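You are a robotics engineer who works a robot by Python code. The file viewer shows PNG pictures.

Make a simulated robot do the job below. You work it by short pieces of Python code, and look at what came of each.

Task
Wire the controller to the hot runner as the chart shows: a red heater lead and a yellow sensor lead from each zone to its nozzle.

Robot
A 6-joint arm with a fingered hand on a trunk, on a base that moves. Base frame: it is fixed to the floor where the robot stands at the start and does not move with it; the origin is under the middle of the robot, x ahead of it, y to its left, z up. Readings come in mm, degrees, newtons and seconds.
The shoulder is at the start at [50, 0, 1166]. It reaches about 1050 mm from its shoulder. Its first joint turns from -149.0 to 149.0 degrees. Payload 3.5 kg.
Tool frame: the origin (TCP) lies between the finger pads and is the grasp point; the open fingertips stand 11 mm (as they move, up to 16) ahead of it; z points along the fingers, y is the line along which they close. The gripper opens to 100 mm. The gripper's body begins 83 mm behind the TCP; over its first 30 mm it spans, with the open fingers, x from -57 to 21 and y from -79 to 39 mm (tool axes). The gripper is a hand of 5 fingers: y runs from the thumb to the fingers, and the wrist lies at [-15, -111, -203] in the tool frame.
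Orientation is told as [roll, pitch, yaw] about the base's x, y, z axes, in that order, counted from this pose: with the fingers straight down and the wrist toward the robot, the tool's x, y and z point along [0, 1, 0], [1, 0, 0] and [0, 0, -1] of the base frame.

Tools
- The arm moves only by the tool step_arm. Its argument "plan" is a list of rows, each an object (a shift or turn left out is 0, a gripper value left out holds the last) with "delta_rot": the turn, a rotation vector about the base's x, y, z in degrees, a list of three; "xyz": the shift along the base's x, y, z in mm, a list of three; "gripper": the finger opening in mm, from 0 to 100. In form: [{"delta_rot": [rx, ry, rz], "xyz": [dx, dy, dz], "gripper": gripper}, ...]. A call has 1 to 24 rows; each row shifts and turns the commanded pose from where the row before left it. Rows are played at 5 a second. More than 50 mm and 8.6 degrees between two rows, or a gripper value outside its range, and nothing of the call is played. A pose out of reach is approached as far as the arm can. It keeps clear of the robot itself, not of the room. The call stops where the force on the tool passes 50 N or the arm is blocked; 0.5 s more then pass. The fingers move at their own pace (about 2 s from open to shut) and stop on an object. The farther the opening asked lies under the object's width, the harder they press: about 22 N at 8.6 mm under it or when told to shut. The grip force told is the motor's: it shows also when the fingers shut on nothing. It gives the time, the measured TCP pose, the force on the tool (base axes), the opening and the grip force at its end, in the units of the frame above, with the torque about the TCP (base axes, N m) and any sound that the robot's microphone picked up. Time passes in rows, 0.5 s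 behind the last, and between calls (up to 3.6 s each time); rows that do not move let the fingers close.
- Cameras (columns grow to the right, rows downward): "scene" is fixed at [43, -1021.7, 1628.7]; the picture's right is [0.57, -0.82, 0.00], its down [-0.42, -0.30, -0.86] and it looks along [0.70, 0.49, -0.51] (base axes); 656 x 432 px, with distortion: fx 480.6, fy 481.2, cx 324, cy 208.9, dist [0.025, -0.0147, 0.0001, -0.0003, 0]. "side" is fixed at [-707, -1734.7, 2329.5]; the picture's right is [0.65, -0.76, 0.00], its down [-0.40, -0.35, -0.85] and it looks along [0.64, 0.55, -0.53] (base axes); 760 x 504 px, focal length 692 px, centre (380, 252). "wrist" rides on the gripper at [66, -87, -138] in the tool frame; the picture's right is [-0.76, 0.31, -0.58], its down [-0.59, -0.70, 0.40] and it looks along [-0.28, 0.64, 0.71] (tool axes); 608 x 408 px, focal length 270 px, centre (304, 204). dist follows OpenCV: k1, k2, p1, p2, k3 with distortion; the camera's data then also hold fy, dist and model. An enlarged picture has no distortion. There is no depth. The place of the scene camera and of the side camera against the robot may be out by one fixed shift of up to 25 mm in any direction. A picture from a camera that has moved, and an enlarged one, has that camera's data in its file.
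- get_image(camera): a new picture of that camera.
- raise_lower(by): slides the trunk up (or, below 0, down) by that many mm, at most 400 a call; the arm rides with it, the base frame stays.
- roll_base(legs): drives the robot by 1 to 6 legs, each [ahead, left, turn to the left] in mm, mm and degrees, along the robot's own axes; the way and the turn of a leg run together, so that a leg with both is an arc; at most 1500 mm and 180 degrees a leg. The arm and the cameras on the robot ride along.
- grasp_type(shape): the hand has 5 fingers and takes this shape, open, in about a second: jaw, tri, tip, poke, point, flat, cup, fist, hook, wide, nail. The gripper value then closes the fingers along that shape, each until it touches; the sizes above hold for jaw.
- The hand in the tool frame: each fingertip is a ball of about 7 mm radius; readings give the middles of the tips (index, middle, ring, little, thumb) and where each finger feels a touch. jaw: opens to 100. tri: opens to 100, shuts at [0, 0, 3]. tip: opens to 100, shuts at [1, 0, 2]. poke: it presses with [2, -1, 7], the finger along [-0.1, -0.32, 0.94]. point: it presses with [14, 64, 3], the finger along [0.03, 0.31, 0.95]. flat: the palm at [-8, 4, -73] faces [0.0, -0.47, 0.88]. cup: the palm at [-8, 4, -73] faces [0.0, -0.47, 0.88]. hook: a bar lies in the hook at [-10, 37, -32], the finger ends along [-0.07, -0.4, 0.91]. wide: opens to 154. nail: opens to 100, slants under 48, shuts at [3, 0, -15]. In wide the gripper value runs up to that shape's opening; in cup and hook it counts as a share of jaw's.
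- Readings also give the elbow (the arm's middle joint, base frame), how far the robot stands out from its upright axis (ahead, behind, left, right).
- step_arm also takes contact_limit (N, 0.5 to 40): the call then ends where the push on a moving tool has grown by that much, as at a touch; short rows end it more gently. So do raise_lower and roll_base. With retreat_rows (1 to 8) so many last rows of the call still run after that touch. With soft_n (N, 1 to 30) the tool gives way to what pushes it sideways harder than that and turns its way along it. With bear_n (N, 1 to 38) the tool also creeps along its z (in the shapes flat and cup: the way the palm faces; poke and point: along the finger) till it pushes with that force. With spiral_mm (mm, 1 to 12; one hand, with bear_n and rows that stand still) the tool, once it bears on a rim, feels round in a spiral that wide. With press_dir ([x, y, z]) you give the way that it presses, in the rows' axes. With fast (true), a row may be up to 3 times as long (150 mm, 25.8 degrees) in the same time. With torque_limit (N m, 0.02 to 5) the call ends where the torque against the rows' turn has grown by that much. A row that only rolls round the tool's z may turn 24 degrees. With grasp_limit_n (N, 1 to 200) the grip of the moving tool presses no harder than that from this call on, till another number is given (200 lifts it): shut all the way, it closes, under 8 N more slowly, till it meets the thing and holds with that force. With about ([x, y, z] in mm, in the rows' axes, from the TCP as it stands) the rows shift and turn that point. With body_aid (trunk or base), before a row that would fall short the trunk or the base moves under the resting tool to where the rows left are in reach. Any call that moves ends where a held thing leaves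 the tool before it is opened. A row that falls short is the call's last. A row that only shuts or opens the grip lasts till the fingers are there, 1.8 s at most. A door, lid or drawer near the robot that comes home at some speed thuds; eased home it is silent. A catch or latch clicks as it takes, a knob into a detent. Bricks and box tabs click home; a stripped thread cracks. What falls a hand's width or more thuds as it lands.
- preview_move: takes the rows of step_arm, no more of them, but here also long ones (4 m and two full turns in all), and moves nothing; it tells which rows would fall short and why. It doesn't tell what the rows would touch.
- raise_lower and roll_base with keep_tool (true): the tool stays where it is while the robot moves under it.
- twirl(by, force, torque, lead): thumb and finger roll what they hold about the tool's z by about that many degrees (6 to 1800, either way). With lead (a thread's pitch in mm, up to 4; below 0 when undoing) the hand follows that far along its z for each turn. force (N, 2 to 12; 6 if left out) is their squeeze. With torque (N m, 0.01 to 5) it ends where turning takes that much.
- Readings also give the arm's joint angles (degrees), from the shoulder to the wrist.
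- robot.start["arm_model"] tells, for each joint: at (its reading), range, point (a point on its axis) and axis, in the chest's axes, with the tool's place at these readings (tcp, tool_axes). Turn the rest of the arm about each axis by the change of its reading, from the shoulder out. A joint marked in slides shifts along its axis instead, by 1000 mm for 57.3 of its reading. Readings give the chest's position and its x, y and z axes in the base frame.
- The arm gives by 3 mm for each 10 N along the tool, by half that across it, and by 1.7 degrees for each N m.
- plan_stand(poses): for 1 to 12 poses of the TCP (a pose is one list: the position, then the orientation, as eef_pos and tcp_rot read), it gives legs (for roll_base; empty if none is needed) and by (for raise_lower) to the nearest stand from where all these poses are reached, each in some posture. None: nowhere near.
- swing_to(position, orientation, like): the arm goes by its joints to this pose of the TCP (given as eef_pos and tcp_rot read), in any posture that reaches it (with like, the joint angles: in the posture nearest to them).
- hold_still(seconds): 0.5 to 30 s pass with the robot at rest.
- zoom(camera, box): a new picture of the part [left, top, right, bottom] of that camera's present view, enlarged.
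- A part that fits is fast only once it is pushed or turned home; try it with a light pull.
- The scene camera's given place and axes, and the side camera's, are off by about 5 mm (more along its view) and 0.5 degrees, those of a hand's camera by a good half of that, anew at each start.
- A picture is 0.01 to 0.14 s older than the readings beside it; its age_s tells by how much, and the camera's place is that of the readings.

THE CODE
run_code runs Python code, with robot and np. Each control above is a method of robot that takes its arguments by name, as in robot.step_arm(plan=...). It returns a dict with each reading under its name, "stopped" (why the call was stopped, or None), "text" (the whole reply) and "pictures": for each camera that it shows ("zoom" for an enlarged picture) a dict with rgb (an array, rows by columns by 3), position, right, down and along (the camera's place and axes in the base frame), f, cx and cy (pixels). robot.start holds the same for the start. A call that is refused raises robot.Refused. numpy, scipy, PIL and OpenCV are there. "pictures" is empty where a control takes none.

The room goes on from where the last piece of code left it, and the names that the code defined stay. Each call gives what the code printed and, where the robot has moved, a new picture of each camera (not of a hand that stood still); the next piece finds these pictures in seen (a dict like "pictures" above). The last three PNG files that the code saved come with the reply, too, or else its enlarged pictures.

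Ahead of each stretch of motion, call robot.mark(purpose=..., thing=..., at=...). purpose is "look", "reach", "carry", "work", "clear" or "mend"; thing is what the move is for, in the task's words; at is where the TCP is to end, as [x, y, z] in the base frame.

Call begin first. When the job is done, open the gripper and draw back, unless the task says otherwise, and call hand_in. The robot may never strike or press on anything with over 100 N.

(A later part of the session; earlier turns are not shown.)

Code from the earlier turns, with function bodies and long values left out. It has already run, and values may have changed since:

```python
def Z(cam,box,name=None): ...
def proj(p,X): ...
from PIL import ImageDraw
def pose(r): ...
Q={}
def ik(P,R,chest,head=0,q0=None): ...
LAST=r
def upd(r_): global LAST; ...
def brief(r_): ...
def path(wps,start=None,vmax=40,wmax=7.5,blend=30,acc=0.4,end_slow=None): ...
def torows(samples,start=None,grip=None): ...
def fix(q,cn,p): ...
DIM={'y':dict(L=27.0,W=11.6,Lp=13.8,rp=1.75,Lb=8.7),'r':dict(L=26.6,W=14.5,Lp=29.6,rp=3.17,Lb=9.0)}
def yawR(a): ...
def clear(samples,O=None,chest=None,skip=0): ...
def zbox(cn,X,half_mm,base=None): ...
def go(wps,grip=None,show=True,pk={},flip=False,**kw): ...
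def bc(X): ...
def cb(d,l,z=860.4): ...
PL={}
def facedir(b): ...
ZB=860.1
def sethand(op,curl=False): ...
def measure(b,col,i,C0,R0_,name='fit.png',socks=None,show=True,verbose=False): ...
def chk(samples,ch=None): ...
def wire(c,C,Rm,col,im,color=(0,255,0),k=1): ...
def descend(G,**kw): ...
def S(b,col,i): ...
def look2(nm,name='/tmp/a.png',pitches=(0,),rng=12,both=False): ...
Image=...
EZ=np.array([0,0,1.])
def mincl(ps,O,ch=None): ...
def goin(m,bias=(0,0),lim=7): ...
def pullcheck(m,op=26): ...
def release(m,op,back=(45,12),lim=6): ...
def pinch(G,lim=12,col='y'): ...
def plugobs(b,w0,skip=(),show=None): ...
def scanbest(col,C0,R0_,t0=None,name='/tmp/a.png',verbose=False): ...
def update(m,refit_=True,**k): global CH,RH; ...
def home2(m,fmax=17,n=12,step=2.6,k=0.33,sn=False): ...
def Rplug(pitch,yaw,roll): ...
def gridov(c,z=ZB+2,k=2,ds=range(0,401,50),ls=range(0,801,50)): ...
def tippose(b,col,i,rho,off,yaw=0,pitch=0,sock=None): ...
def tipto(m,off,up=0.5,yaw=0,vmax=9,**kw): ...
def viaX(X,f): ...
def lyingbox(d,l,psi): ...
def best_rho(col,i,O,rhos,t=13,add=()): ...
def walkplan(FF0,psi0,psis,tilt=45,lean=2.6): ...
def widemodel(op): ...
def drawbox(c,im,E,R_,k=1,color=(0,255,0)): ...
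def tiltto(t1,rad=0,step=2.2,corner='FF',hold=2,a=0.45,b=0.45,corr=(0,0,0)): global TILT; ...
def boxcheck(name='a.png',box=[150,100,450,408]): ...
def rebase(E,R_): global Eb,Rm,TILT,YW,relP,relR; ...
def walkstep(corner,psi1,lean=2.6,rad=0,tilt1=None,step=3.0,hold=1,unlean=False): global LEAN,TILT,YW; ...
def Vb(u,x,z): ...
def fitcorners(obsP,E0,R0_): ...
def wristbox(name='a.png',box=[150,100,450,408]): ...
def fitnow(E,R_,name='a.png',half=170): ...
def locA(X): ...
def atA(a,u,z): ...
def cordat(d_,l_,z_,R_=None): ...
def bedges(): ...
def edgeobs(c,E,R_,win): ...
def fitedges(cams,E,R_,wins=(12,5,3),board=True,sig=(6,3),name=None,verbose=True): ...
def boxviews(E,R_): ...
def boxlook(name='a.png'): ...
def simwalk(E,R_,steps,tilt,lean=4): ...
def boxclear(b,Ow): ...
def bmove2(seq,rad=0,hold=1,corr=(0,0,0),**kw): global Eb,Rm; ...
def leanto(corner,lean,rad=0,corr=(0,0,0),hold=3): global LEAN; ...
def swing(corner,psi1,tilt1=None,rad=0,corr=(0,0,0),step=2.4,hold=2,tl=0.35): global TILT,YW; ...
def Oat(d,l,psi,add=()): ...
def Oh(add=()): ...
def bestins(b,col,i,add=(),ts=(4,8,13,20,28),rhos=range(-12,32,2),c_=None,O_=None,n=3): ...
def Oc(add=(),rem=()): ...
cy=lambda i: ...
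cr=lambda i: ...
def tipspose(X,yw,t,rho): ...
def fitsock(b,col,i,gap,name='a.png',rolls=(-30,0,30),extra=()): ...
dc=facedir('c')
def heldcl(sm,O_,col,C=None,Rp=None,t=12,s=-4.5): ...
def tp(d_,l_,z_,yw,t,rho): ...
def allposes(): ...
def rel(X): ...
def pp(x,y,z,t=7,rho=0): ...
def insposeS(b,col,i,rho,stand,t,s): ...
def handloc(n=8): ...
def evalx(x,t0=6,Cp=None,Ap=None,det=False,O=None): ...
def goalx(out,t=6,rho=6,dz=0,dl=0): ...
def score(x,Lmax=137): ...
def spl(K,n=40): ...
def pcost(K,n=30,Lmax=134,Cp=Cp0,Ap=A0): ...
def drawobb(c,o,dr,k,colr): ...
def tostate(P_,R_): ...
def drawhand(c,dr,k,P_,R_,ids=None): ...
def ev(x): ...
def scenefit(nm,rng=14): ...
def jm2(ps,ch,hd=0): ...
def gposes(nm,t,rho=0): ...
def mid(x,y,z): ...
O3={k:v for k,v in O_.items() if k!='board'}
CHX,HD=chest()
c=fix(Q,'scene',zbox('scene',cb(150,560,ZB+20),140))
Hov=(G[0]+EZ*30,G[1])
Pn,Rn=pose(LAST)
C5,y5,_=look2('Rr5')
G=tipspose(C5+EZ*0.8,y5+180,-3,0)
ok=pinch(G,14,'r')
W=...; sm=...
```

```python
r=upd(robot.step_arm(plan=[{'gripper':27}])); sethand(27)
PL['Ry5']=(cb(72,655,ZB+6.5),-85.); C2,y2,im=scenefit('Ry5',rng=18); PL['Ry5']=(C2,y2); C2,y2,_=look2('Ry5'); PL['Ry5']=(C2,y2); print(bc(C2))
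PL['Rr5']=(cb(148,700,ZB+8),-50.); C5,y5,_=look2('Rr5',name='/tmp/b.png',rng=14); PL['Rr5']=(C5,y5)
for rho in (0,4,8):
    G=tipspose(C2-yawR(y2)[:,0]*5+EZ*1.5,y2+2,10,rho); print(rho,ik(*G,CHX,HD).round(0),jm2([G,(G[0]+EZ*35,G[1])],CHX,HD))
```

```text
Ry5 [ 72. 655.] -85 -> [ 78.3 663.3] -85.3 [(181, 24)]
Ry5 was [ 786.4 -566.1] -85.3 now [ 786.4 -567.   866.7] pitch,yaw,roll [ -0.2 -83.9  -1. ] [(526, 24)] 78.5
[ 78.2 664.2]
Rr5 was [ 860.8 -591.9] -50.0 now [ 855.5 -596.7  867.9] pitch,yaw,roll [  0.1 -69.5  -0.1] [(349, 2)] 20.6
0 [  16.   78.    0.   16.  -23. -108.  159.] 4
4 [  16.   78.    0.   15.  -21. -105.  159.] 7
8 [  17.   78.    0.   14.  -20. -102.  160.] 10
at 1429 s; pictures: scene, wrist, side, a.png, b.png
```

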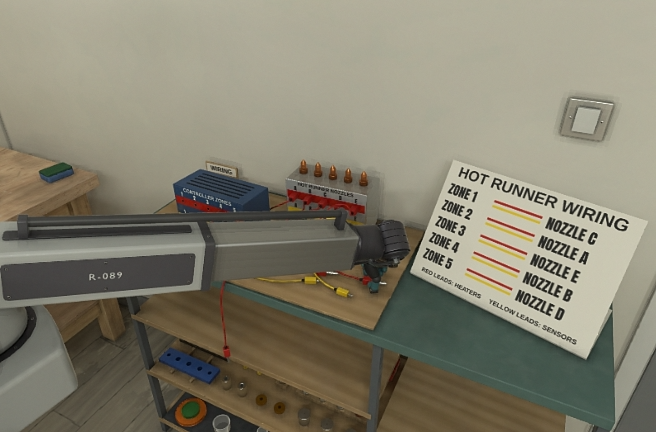

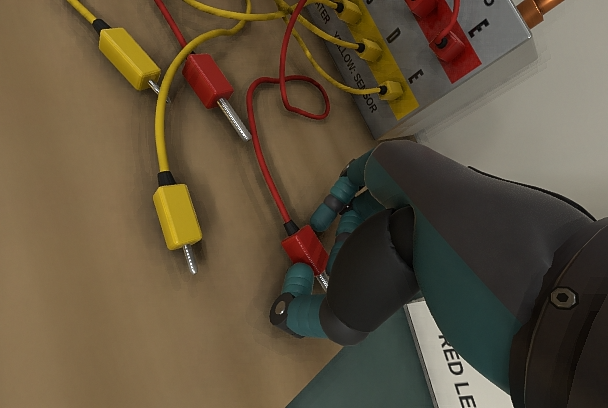

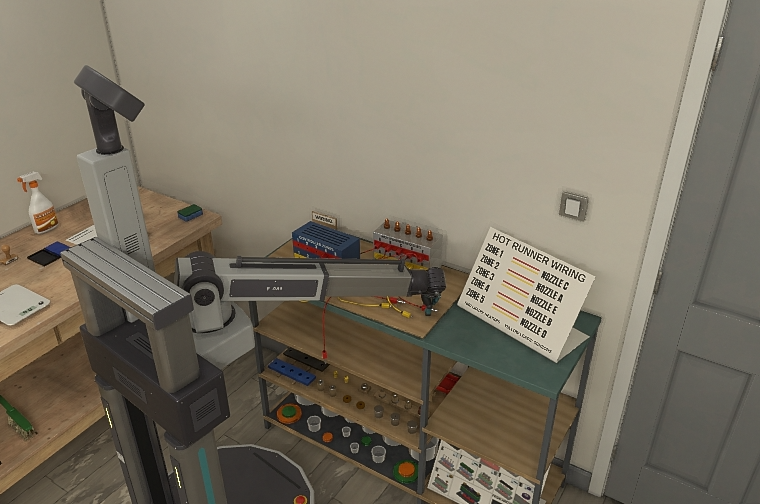

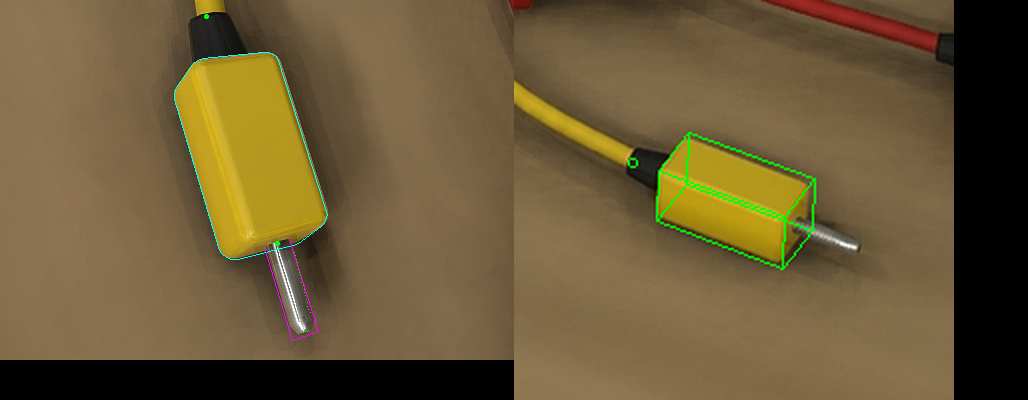

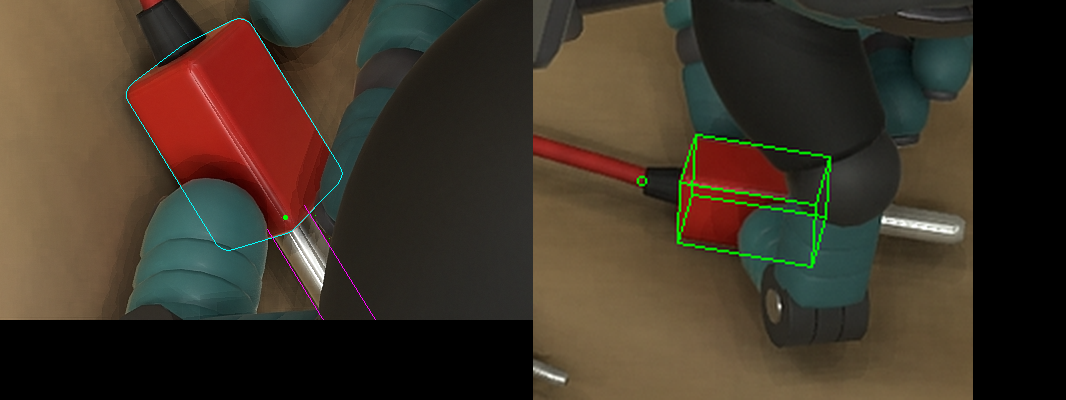

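```python
G=tipspose(C2-yawR(y2)[:,0]*5+EZ*1.3,y2+1,10,2); Hov=(G[0]+EZ*32,G[1]); Pn,Rn=pose(LAST); sethand(22)
W=[(Pn+EZ*30,Rn),tp(130,690,60,70,2,2),tp(105,675,60,-10,8,2),Hov]; sm=path(W,vmax=40,wmax=8.3,blend=12,acc=0.5); print(len(sm),chk(sm),clear(sm,O3))
robot.mark(purpose='reach',thing='yellow sensor lead from nozzle E',at=[float(x) for x in G[0]])
r=go(W,grip=22,pk=dict(vmax=40,wmax=8.3,blend=12,acc=0.5))
C2,y2,_=look2('Ry5'); PL['Ry5']=(C2,y2)
C5,y5,_=look2('Rr5',name='/tmp/b.png',rng=14); PL['Rr5']=(C5,y5); print(bc(C5))
```

```text
29 [] {}
stopped: None | t: 1435.9 | eef_pos: [787.4, -560.4, 884.2] | tcp_rot: [10.2, 2.2, -172.7] | force: [-0.2, -0.2, 0.6] | moment: [-0.04, 0.01, 0.0] | grip_width: 23.1 | grasp_force: 0.0 | fingertips: [[2.4, 18.0, -14.4], [-9.4, -11.0, -31.4], [-24.1, -17.2, -41.6], [-33.9, -15.1, -49.1], [3.0, -18.8, -16.3]] | joint angles: [15.9, 80.1, 0.0, 15.2, -21.8, -109.1, 159.0] | joints allow a turn about the tool's z of: [10.0, -320.0]
Ry5 was [ 786.4 -567. ] -83.9 now [ 787.7 -564.9  866.7] pitch,yaw,roll [ -0.1 -82.9   0.3] [(344, 24)] 18.0
Rr5 was [ 855.5 -596.7] -69.5 now [ 855.6 -596.5  868.5] pitch,yaw,roll [ -0.1 -72.7   2.2] [(596, 37)] 118.8
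[142.1 703.7]
at 1436 s; pictures: scene, wrist, side, a.png, b.png
```

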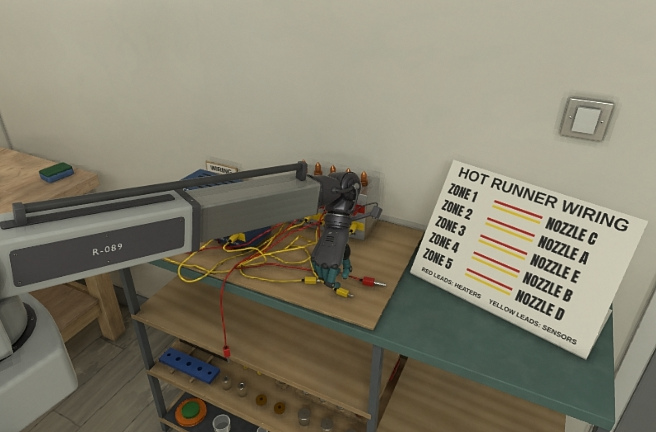

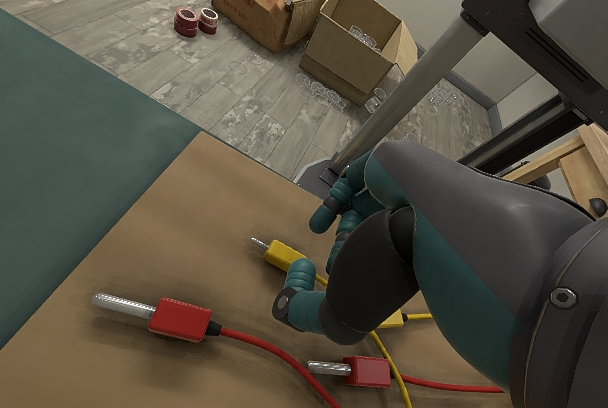

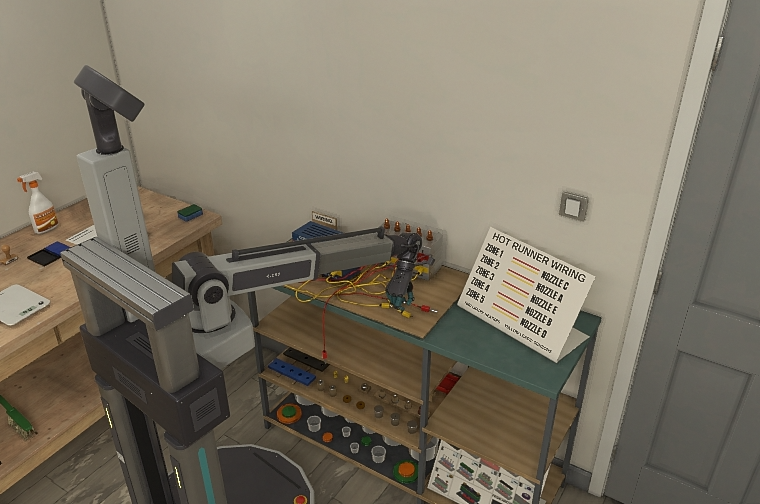

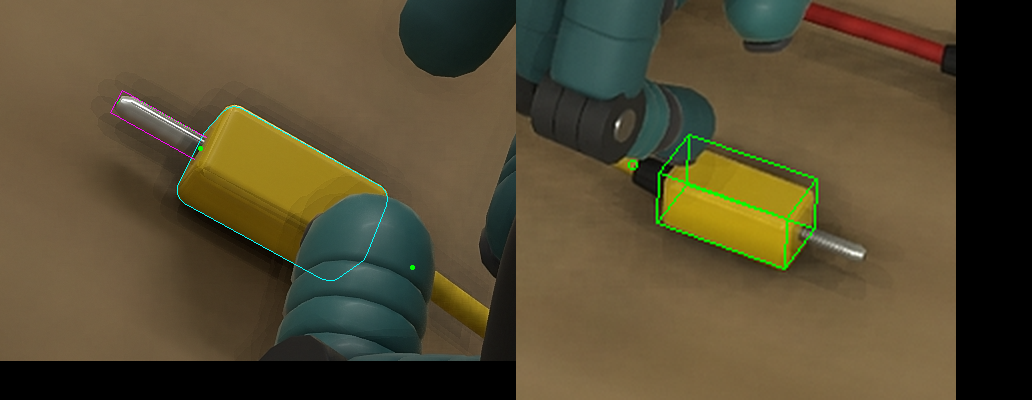

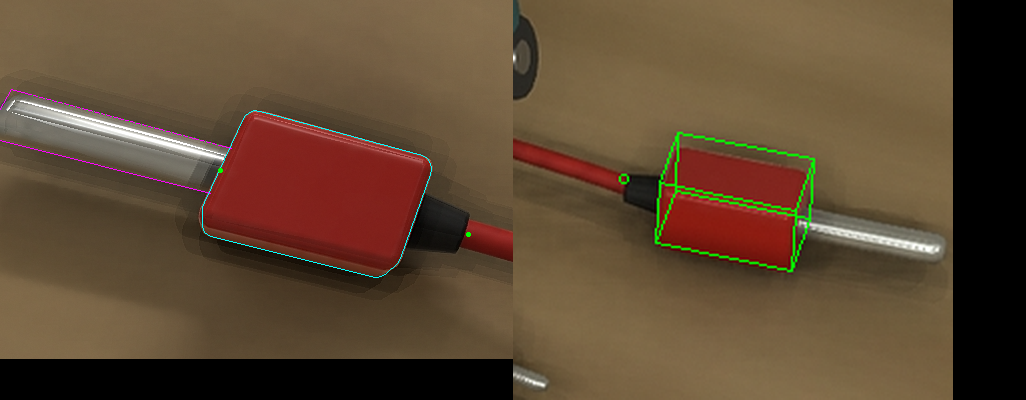

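```python
G=tipspose(C2-yawR(y2)[:,0]*5+EZ*1.1,y2,10,1)
r=descend(G); ok=pinch(G,22,'y'); print(ok); sethand(13,True); del PL['Ry5']
CH,RH=scanbest('y',np.array([8,-1,-12.5]),Rplug(10,0,-2),t0=10); print(LAST['grasp_force'])
O_=Oc()
for rho in (-24,-18,-12,-6,0):
    ps=[tippose('c','y',2,rho,(a,0,0)) for a in (-6,7,14)]; print(rho,clear(ps,O_),jm2(ps+[tippose('c','y',2,rho,(-38,0,8))],CHX,HD))
```

```text
down [786.8, -558.0, 853.0] [0.5, 0.0, 0.1] [[-2.6, 17.4, -6.7], None, None, None, None] None
err [-0.4 -0.2 -0.1]
closed 6.2 [-0.2, -0.7, -0.3] [[4.0, 5.8, -15.0], None, None, None, [3.8, -6.8, -15.4]] [4.8, 8.1, -16.4] [3.8, -11.1, -15.1]
True
in hand [  7.3  -1.4 -13.3] [13.4 -2.9 -6.3] [(536, 24)] cost 18.7 tips yaw -3.0 scores [1, -12, -17, -37, -45, -29, -3, 13, -45]
22.6
-24 {'c': (2.9, 0, 16), 'board': (29.5, 2, 1), 'cy3': (17.6, 2, 3), 'cy3b': (20.3, 1, 3), 'cr3': (6.7, 2, 4), 'cr3b': (11.6, 1, 4)} 16
-18 {'c': (0.0, 0, 16), 'board': (33.7, 0, 1), 'cy3': (16.0, 2, 3), 'cy3b': (18.6, 1, 3), 'cr3': (4.5, 2, 4), 'cr3b': (9.6, 1, 4)} 19
-12 {'c': (10.7, 1, 16), 'board': (36.5, 0, 0), 'cy3': (13.5, 2, 3), 'cy3b': (16.5, 1, 3), 'cr3': (2.3, 2, 4), 'cr3b': (7.3, 1, 4)} 19
-6 {'c': (11.7, 2, 0), 'board': (37.8, 0, 0), 'cy3': (11.1, 1, 3), 'cy3b': (14.0, 1, 3), 'cr3': (-0.2, 2, 4), 'cr3b': (4.4, 1, 4)} 15
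0 {'c': (11.7, 2, 0), 'board': (39.1, 2, 3), 'cy3': (8.1, 2, 3), 'cy3b': (10.9, 2, 6), 'cr3': (-2.9, 2, 4), 'cr3b': (1.1, 2, 4)} 12
at 1439 s; pictures: scene, wrist, side, a.png
```

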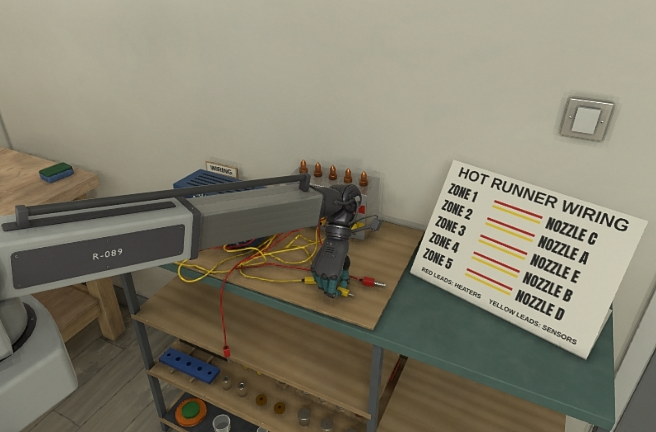

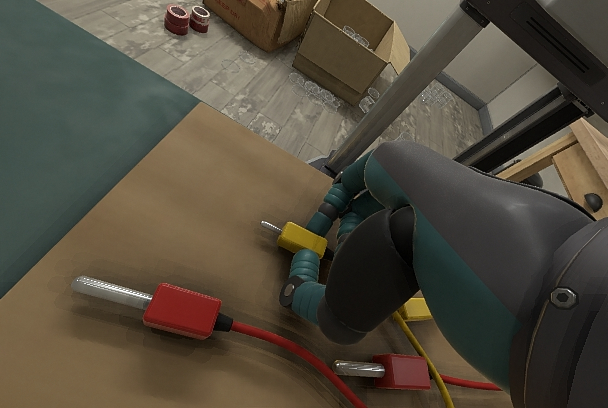

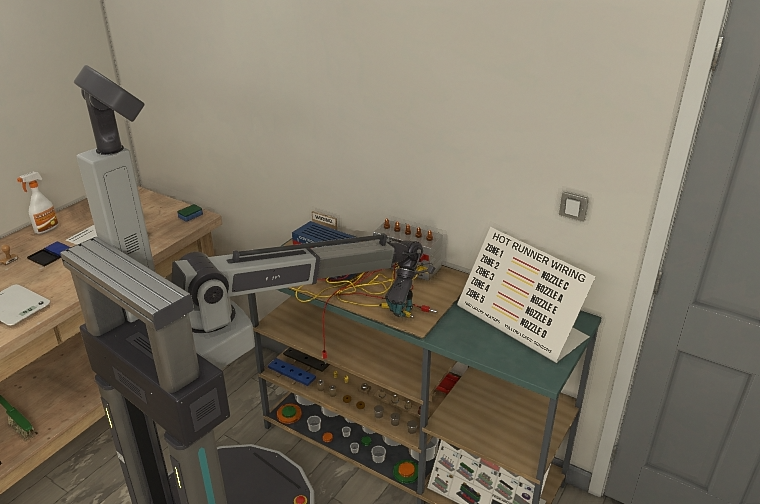

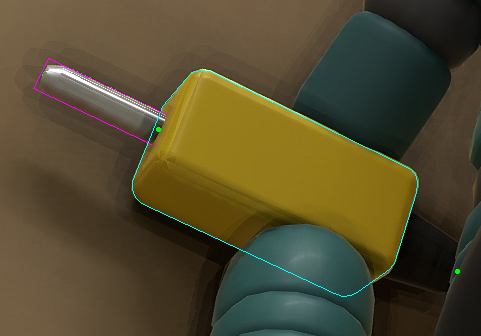

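```python
for rho in (-40,-36,-32,-28):
    ps=[tippose('c','y',2,rho,(a,0,0)) for a in (-20,-6,7,14)]; print(rho,clear(ps,O_),jm2(ps+[tippose('c','y',2,rho,(-38,0,8))],CHX,HD))
rho=-33; E_=tippose('c','y',2,rho,(-40,-4,8)); Pn,Rn=pose(LAST)
W=[(Pn+EZ*45,Rn),tp(55,610,105,-45,6,0),tp(35,480,100,-12,4,-8),tp(22,350,85,2,4,-20),tp(28,270,68,3,9,-30),E_]
sm=path(W,vmax=30,blend=20); print(len(sm),chk(sm),clear(sm,O_),heldcl(sm,O_,'y',CH,RH))
```

```text
-40 {'c': (11.7, 3, 0), 'board': (18.6, 3, 1), 'cy3': (20.7, 2, 3), 'cy3b': (23.2, 1, 3), 'cr3': (17.6, 3, 4), 'cr3b': (21.8, 2, 4)} 8
-36 {'c': (11.7, 3, 0), 'board': (21.2, 0, 1), 'cy3': (20.1, 3, 3), 'cy3b': (22.5, 1, 3), 'cr3': (14.6, 3, 4), 'cr3b': (18.8, 2, 4)} 10
-32 {'c': (11.7, 3, 0), 'board': (23.9, 0, 1), 'cy3': (19.5, 3, 3), 'cy3b': (21.8, 1, 3), 'cr3': (11.6, 3, 4), 'cr3b': (16.1, 2, 4)} 12
-28 {'c': (9.5, 2, 16), 'board': (26.7, 3, 1), 'cy3': (18.7, 2, 3), 'cy3b': (21.3, 2, 3), 'cr3': (9.0, 3, 4), 'cr3b': (13.7, 2, 4)} 14
21 [] {'c': (20.8, 18, 16), 'board': (12.7, 0, 3)} (10.2, 'board', 0)
at 1439 s; pictures: none, as the robot has not moved
```

```python
rho=-32; E_=tippose('c','y',2,rho,(-38,-4,8)); W[-1]=E_
sm=path(W,vmax=28,blend=20); rows=torows(sm); n1=[i for i,p in enumerate(sm) if bc(p[0])[1]<400][0]; print(len(sm),n1)
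robot.mark(purpose='carry',thing='yellow sensor lead from nozzle E to zone 3',at=[float(x) for x in E_[0]])
r=upd(robot.step_arm(plan=rows[:n1])); print(r['force'],r['stopped'])
if not r['stopped'] and np.linalg.norm(r['force'])<3:
    r=upd(robot.step_arm(plan=rows[n1:],contact_limit=5)); brief(r); print(tostate(*pose(LAST)).round())
CH,RH=scanbest('y',CH,RH,t0=13)
c=fix(Q,'side',zbox('side',cb(130,480,ZB+20),170)); Image.fromarray(gridov(c,k=1.7)).save('/tmp/c.png')
```

```text
22 15
[0.6, -0.2, -0.4] None
stopped: None | t: 1450.6 | eef_pos: [691.6, -162.5, 902.5] | tcp_rot: [15.0, -31.8, -88.0] | force: [-1.7, 0.0, 0.2] | moment: [-0.01, 0.01, 0.0] | grip_width: 5.4 | grasp_force: 22.3 | fingertips: [[4.3, 9.8, -15.4], [-8.7, -15.0, -49.3], [-22.9, -19.1, -54.7], [-32.3, -17.4, -62.9], [0.8, -10.8, -15.2]] | touch: [[3.1, 7.2, -15.9], None, None, None, [2.6, -6.2, -15.3]] | joint angles: [-36.2, 69.5, 0.0, 6.3, -63.1, -102.3, 130.9] | joints allow a turn about the tool's z of: [40.0, -60.0]
[ 45. 242.  55.   2.  15. -32.]
in hand [  6.   -0.5 -11.8] [13.9 -7.6 -5.2] [(480, 1)] cost 46.9 tips yaw -9.6 scores [3, -5, -10, -10, -2, 13, 34, 52, -9]
at 1451 s; pictures: scene, wrist, side, a.png, c.png
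```

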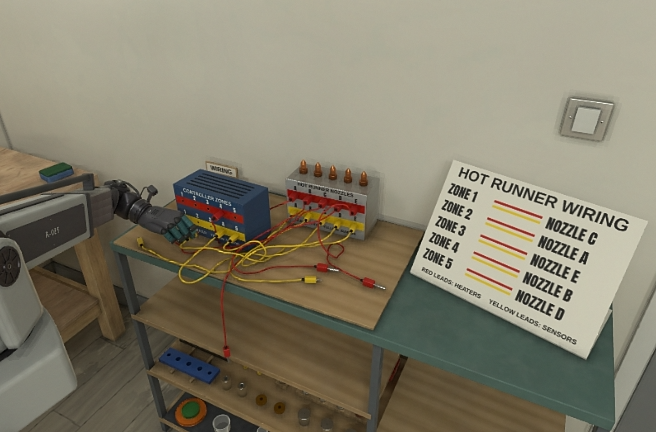

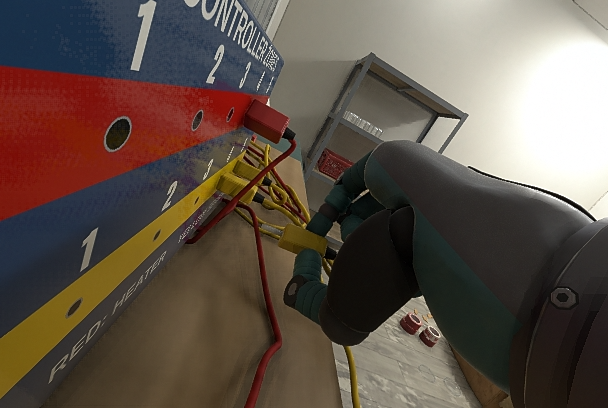

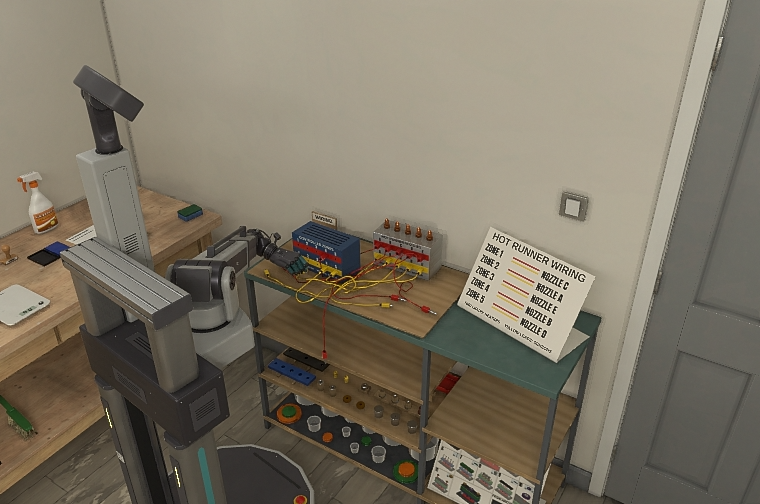

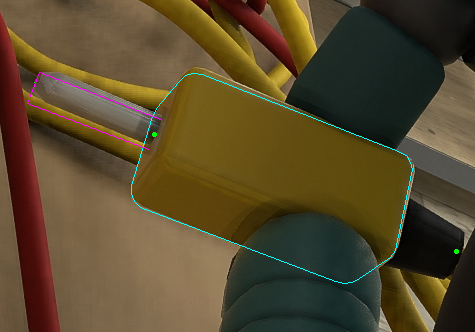

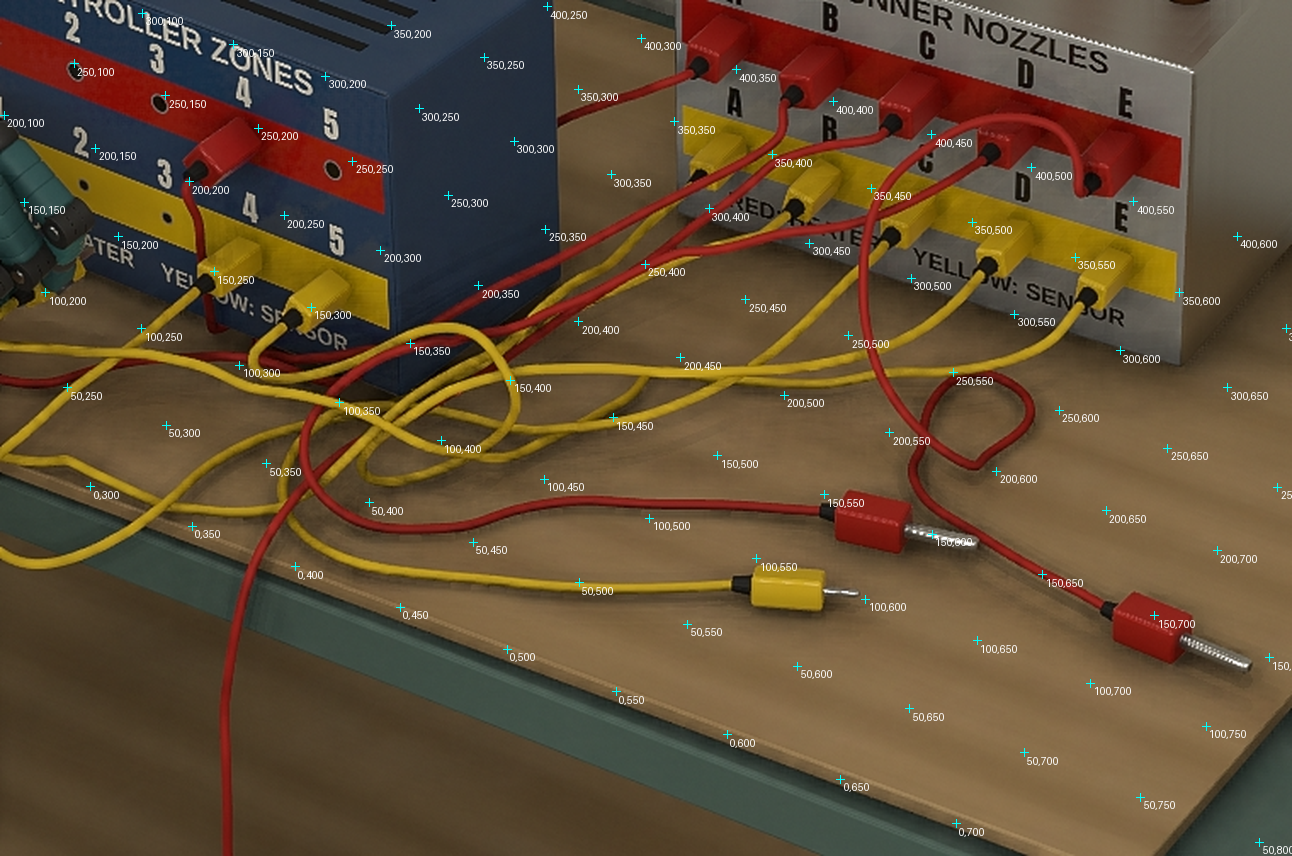

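```python
CH,RH=np.array([6.4,-0.9,-12.6]),Rplug(13.4,-7,-5.5)
m=measure('c','y',2,CH,RH,name='/tmp/b.png'); m['C'],m['Rm']=CH,RH; update(m,refit_=False); print(m['sock']-S('c','y',2))
tipto(m,(-10,0,0),vmax=9); update(m,t0=13.4,verbose=True)
c=fix(Q,'scene',zbox('scene',S('c','y',2)-dc*15,20)); im=Image.fromarray(np.asarray(c['rgb'])); wire(c,m['P']+m['R']@CH,m['R']@RH,'y',im); dr=ImageDraw.Draw(im)
for X_ in (m['sock'],m['P']+m['R']@m['tip']): u,v=proj(c,X_); dr.ellipse([u-2,v-2,u+2,v+2],outline=(255,0,255))
im.resize((1312,864),Image.LANCZOS).save('/tmp/c.png')
```

```text
shift [0.04, -0.75, 3.35, 0.32, 0.59, 0.52] {('y', 0): (0.69, [-0.7, 0.0]), ('y', 1): (0.61, [0.7, -1.2]), ('y', 2): (0.68, [0.3, -0.7]), ('r', 0): (1.03, [-0.6, 0.7]), ('r', 1): (0.77, [0.4, 0.6]), ('r', 2): (0.72, [1.6, -1.0]), ('r', 4): (0.16, [-31.4, 1.5])}
plug [  6.   -0.5 -11.9] [14.4 -7.3 -5.3] [(471, 1)] cost 50.1 | tip [32.8 -3.9 -4.9] | tip-socket along,right,up [-40.85, -4.0, 4.63] axis right,up deg [-3.3 -3.4]
tip-socket along,right,up [-40.58, -4.91, 5.6] axis right,up [-3.6 -2.4]
[0.6 0.1 2. ]
[0.1, -0.4, -0.1] None
-12 [  6.2  -0.4 -11.7] [11.5 -8.2 -5.7] [(453, 9)] 53.2 -0.4
-9 [  6.2  -0.3 -11.6] [14.  -6.6 -5.5] [(460, 9)] 56.1 3.0
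-6 [  6.1  -0.3 -11.6] [16.5 -5.  -5.6] [(474, 9)] 74.5 23.2
-3 [ 3.8  2.4 -7.9] [19.1 -3.3  1.9] [(490, 6)] 81.0 33.6
0 [ 4.7  1.2 -9.7] [21.7 -1.6 -2.4] [(494, 6)] 82.4 42.9
3 [ 4.5  1.1 -9.8] [24.2  0.1 -3.1] [(469, 5)] 80.8 54.8
6 [  4.6   0.8 -10.4] [26.7  1.9 -4.4] [(437, 6)] 76.2 67.5
9 [  4.7   0.5 -10.8] [29.1  3.9 -5.3] [(408, 6)] 70.3 82.0
-12 [  6.2  -0.3 -11.7] [12.5 -7.6 -5.6] [(456, 9)] 54.3 0.6
in hand [  6.2  -0.4 -11.7] [11.5 -8.2 -5.7] [(453, 9)] cost 53.2 tips yaw -9.6 scores [0, 3, 23, 34, 43, 55, 68, 82, 1]
tip-socket along,right,up [-10.01, 0.94, -1.92] axis right,up [-2.3  1.7]
at 1453 s; pictures: scene, wrist, side, b.png, a.png, c.png
```

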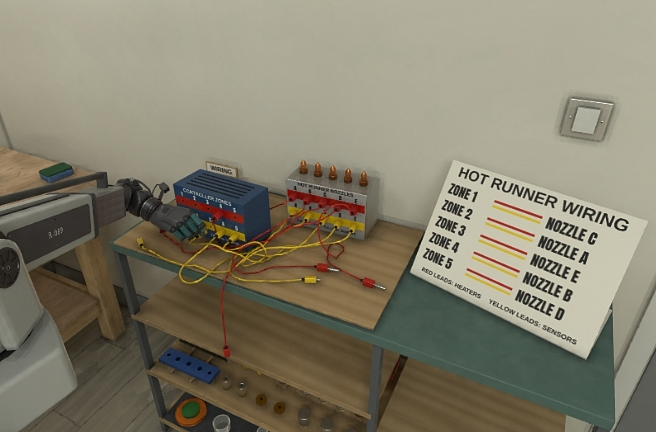

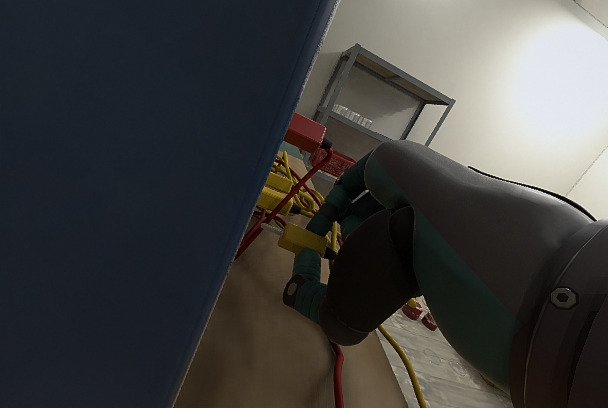

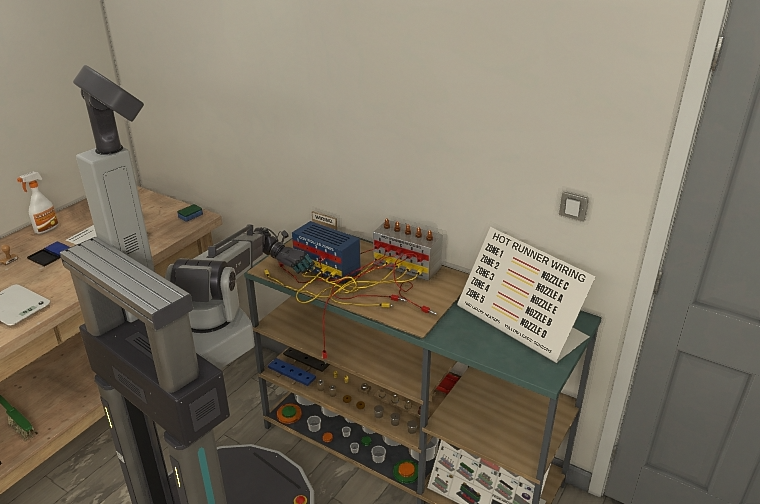

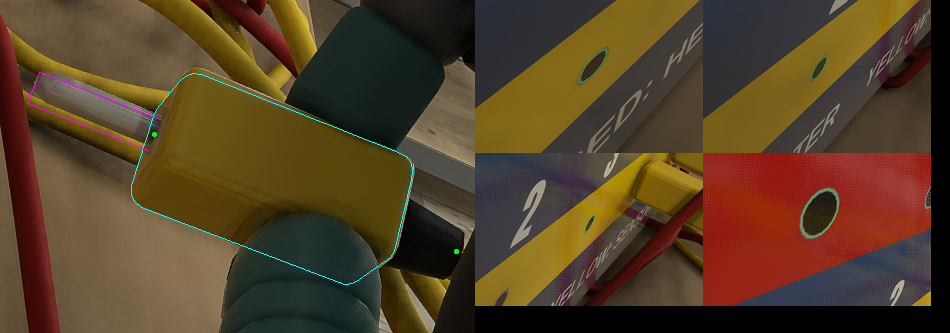

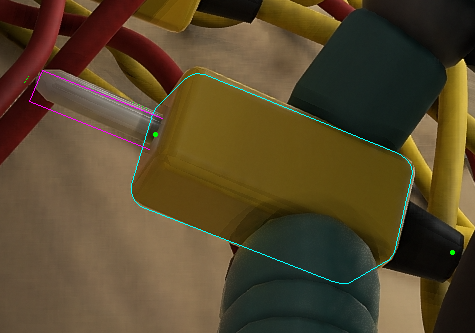

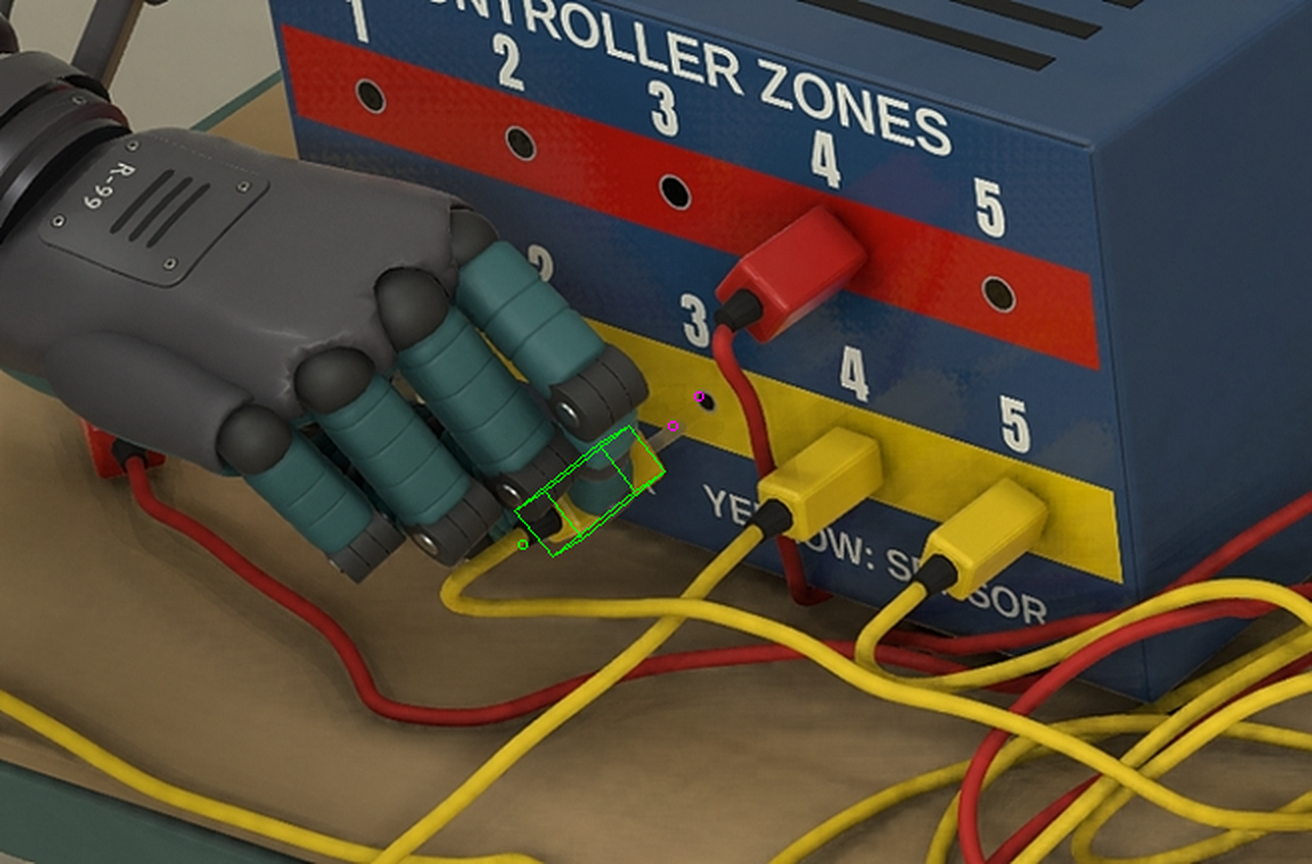

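```python
CH=np.array([6.3,-0.6,-12.1])+m['R'].T@np.array([0,0,0.55]); RH=Rplug(12.6,-7.0,-5.6); m['C'],m['Rm']=CH,RH; update(m,refit_=False)
robot.mark(purpose='work',thing='yellow sensor plug into zone 3',at=[float(x) for x in pose(LAST)[0]+dc*24])
tipto(m,(-4,0,0),vmax=7); update(m,refit_=False)
def scenepin(m,name='/tmp/c.png',half=12):
    acc=[]
    for k_ in range(3):
        c=fix(Q,'scene',zbox('scene',m['sock']-facedir(m['b'])*8,20)); acc.append(np.asarray(c['rgb']).astype(float))
    a=np.mean(acc,0).astype(np.uint8); u,v=proj(c,m['sock']); k=8; u0,v0=int(u)-70,int(v)-35
    im=Image.fromarray(a).crop((u0,v0,u0+110,v0+90)).resize((110*k,90*k),Image.LANCZOS); dr=ImageDraw.Draw(im); out=[]
    tipw=m['P']+m['R']@m['tip']
    for X_ in (m['sock'],tipw,tipw-m['A']*DIM[m['col']]['Lp']):
        p=(proj(c,X_)-[u0,v0]+0.5)*k; dr.ellipse([p[0]-4,p[1]-4,p[0]+4,p[1]+4],outline=(255,0,255)); out.append(p.round())
    U=yawR(Q[m['b']+'a'])[:,0]; J=[((proj(c,m['sock']+e)-proj(c,m['sock']))*k).round(1) for e in (facedir(m['b']),U,EZ)]
    im.save(name); print('sock,tip,base',out,'px per mm along,right,up',J)
scenepin(m)
cw=fix(Q,'wrist',zbox('wrist',m['P']+m['R']@(CH+RH[:,0]*6),24)); im=Image.fromarray(np.asarray(cw['rgb'])); wire(cw,m['P']+m['R']@CH,m['R']@RH,'y',im); dr=ImageDraw.Draw(im)
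for X_ in (m['sock'],m['P']+m['R']@m['tip']): u,v=proj(cw,X_); dr.ellipse([u-3,v-3,u+3,v+3],outline=(255,0,255))
im.save('/tmp/a.png')
```

```text
tip-socket along,right,up [-9.97, 1.31, -1.3] axis right,up [-0.7  1.4]
[-0.9, 0.1, 0.5] None
tip-socket along,right,up [-4.23, 1.02, 0.54] axis right,up [0.3 0.9]
sock,tip,base [array([569., 285.]), array([530., 318.]), array([360., 440.])] px per mm along,right,up [array([12.1, -8.5]), array([13.6,  5. ]), array([ -2.2, -14.9])]
at 1454 s; pictures: scene, wrist, side, c.png, a.png
```

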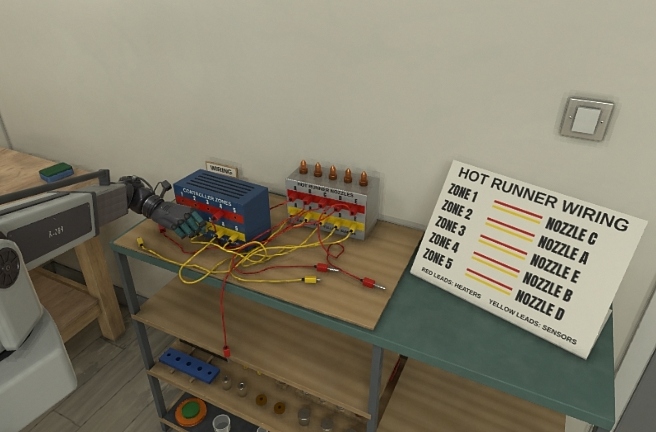

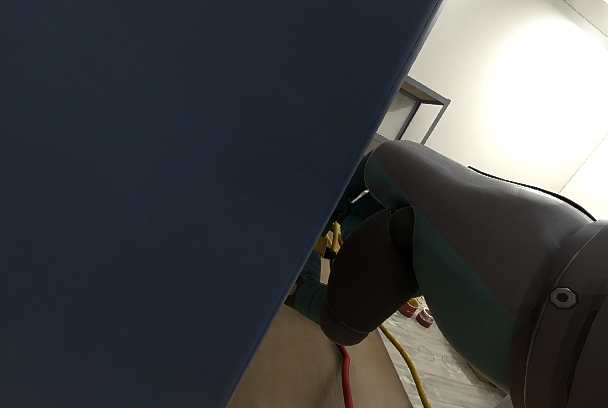

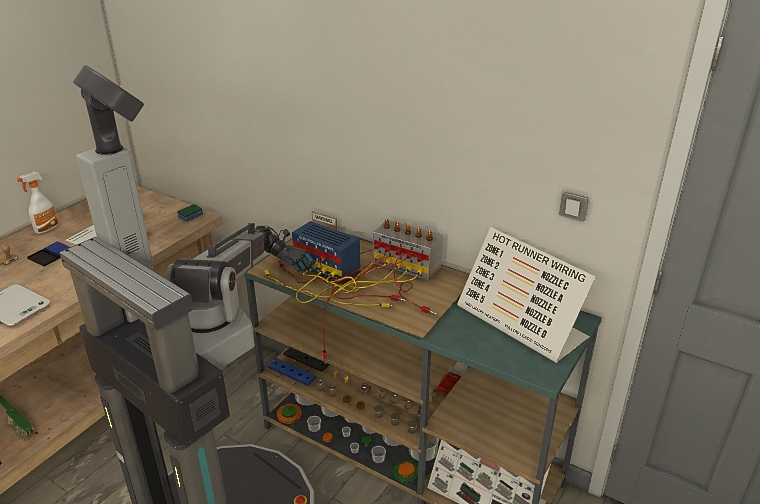

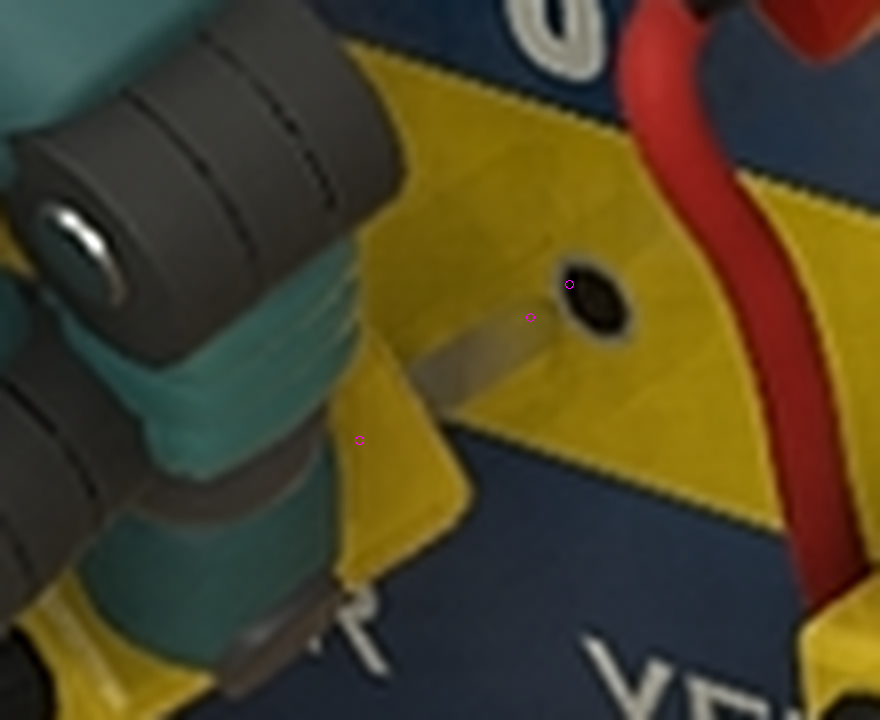

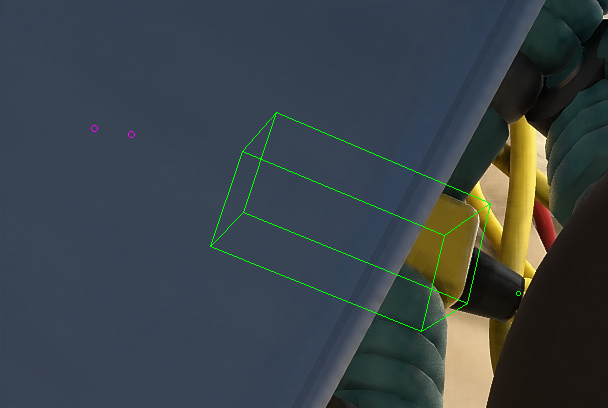

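```python
r,dp=goin(m,bias=(1.0,-0.2))
if dp>5: sn=home2(m); print(sn)
brief(LAST)
```

```text
depth 6.9 [-4.8, -0.7, 0.0] None None
depth 9.3 F along,right,up [-11.0, 1.4, 0.4] [0.0, -0.11, 0.06] None
depth 14.3 F along,right,up [-10.6, 1.4, 0.2] [0.04, -0.13, 0.11] None
depth 14.1 F along,right,up [-10.5, 1.2, -0.4] [0.02, -0.13, 0.08] snap
depth 15.8 F along,right,up [-16.2, 0.9, -0.4] [0.0, -0.18, 0.19] None
True
stopped: None | t: 1457.8 | eef_pos: [749.5, -160.2, 896.5] | tcp_rot: [17.6, -31.9, -93.7] | force: [-16.1, -2.3, -0.4] | moment: [0.0, -0.18, 0.19] | grip_width: 6.3 | grasp_force: 21.9 | fingertips: [[4.3, 9.8, -15.4], [-8.7, -15.0, -49.3], [-22.9, -19.1, -54.7], [-32.3, -17.4, -62.9], [1.0, -10.9, -16.5]] | touch: [[3.0, 6.5, -14.7], None, None, None, [2.7, -6.4, -13.7]] | joint angles: [-32.9, 70.6, 0.0, 9.8, -63.7, -103.3, 132.0] | joints allow a turn about the tool's z of: [40.0, -290.0]
at 1458 s; pictures: scene, wrist, side
```

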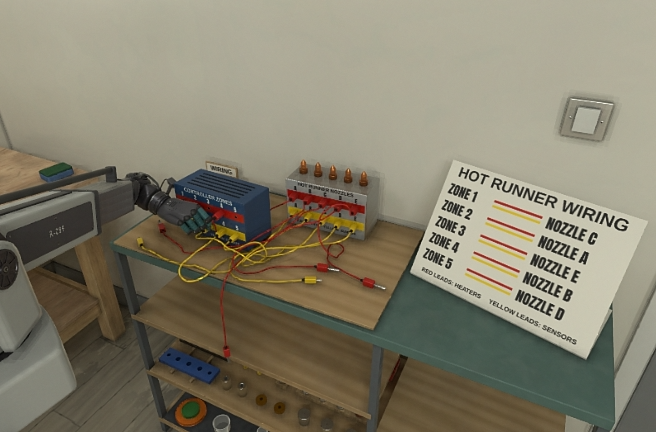

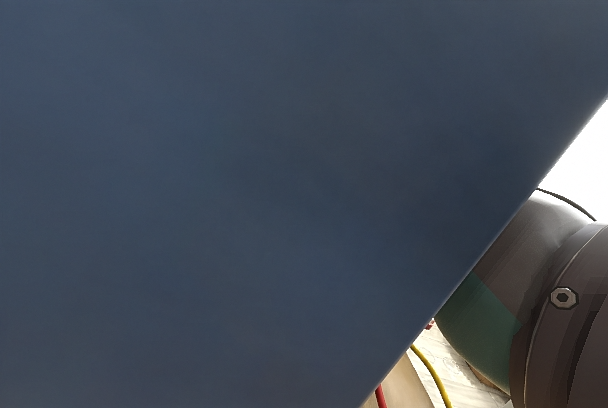

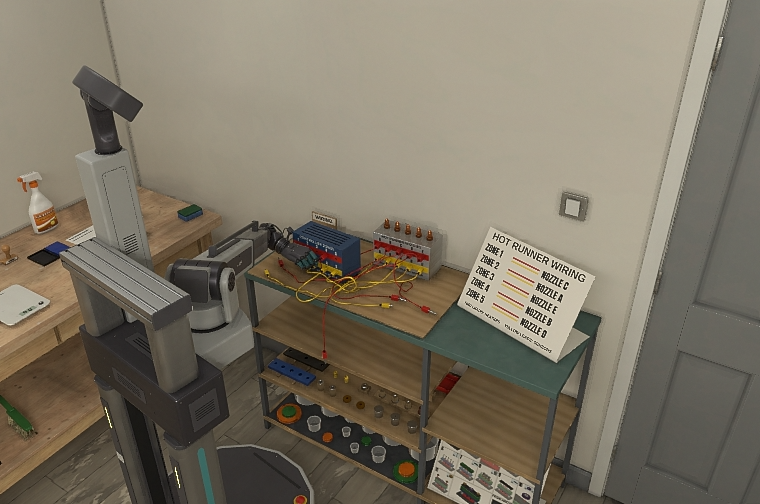

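```python
f2=pullcheck(m)
if f2>2.0:
    release(m,21,back=(46,8))
w0=robot.get_image(camera='wrist')['pictures']['wrist']; ob=plugobs('c',w0,show='/tmp/a.png')
for nm in ('Ly1','Rr4'):
    C2,y2,im=scenefit(nm); PL[nm]=(C2,y2)
C2,y2=PL['Ly1']
for t in (0,3,6):
    print(t,[(rho,jm2(gposes('Ly1',t,rho),CHX,HD)) for rho in (0,3,6)])
sethand(13,True); O_=Oc()
for t in (0,3,6):
    print(t,[(rho,mincl([insposeS('c','y',1,rho,st,t,-5) for st in (30,20,7,0)],O_),jm2([insposeS('c','y',1,rho,st,t,-5) for st in (52,0)],CHX,HD)) for rho in (-24,-16,-8)])
```

```text
pull 4.0 depth 15.8 -> 12.1 [4.0, 0.1, -0.5] None
back [700.0, -165.6, 903.2] [0.4, 0.3, 0.5] None
('r', 3) off along,right,up [4.52, -1.22, 0.7] roll 40 [(575, 0)] 7.9
('y', 2) off along,right,up [2.75, 1.61, 0.49] roll 0 [(568, 0)] 8.6
('y', 3) off along,right,up [3.32, -0.48, 1.29] roll 1 [(406, 0)] 21.8
('y', 4) off along,right,up [1.69, 0.99, 0.6] roll 20 [(254, 0)] 17.7
Ly1 [19. 88.] 66 -> [18.1 88. ] 62.6 [(129, 10)]
Rr4 [95. 90.] 62 -> [98.3 90.8] 61.0 [(0, 0)]
0 [(0, 2), (3, 3), (6, 4)]
3 [(0, 0), (3, 1), (6, 1)]
6 [(0, -1), (3, -1), (6, 0)]
0 [(-24, (1.1, 'c', 11), 7), (-16, (1.1, 'c', 11), 11), (-8, (1.1, 'c', 11), 15)]
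3 [(-24, (4.8, 'c', 11), 9), (-16, (4.8, 'c', 11), 13), (-8, (4.8, 'c', 11), 17)]
6 [(-24, (8.5, 'c', 11), 10), (-16, (8.5, 'c', 11), 15), (-8, (8.5, 'c', 11), 19)]
at 1463 s; pictures: scene, wrist, side, a.png
```

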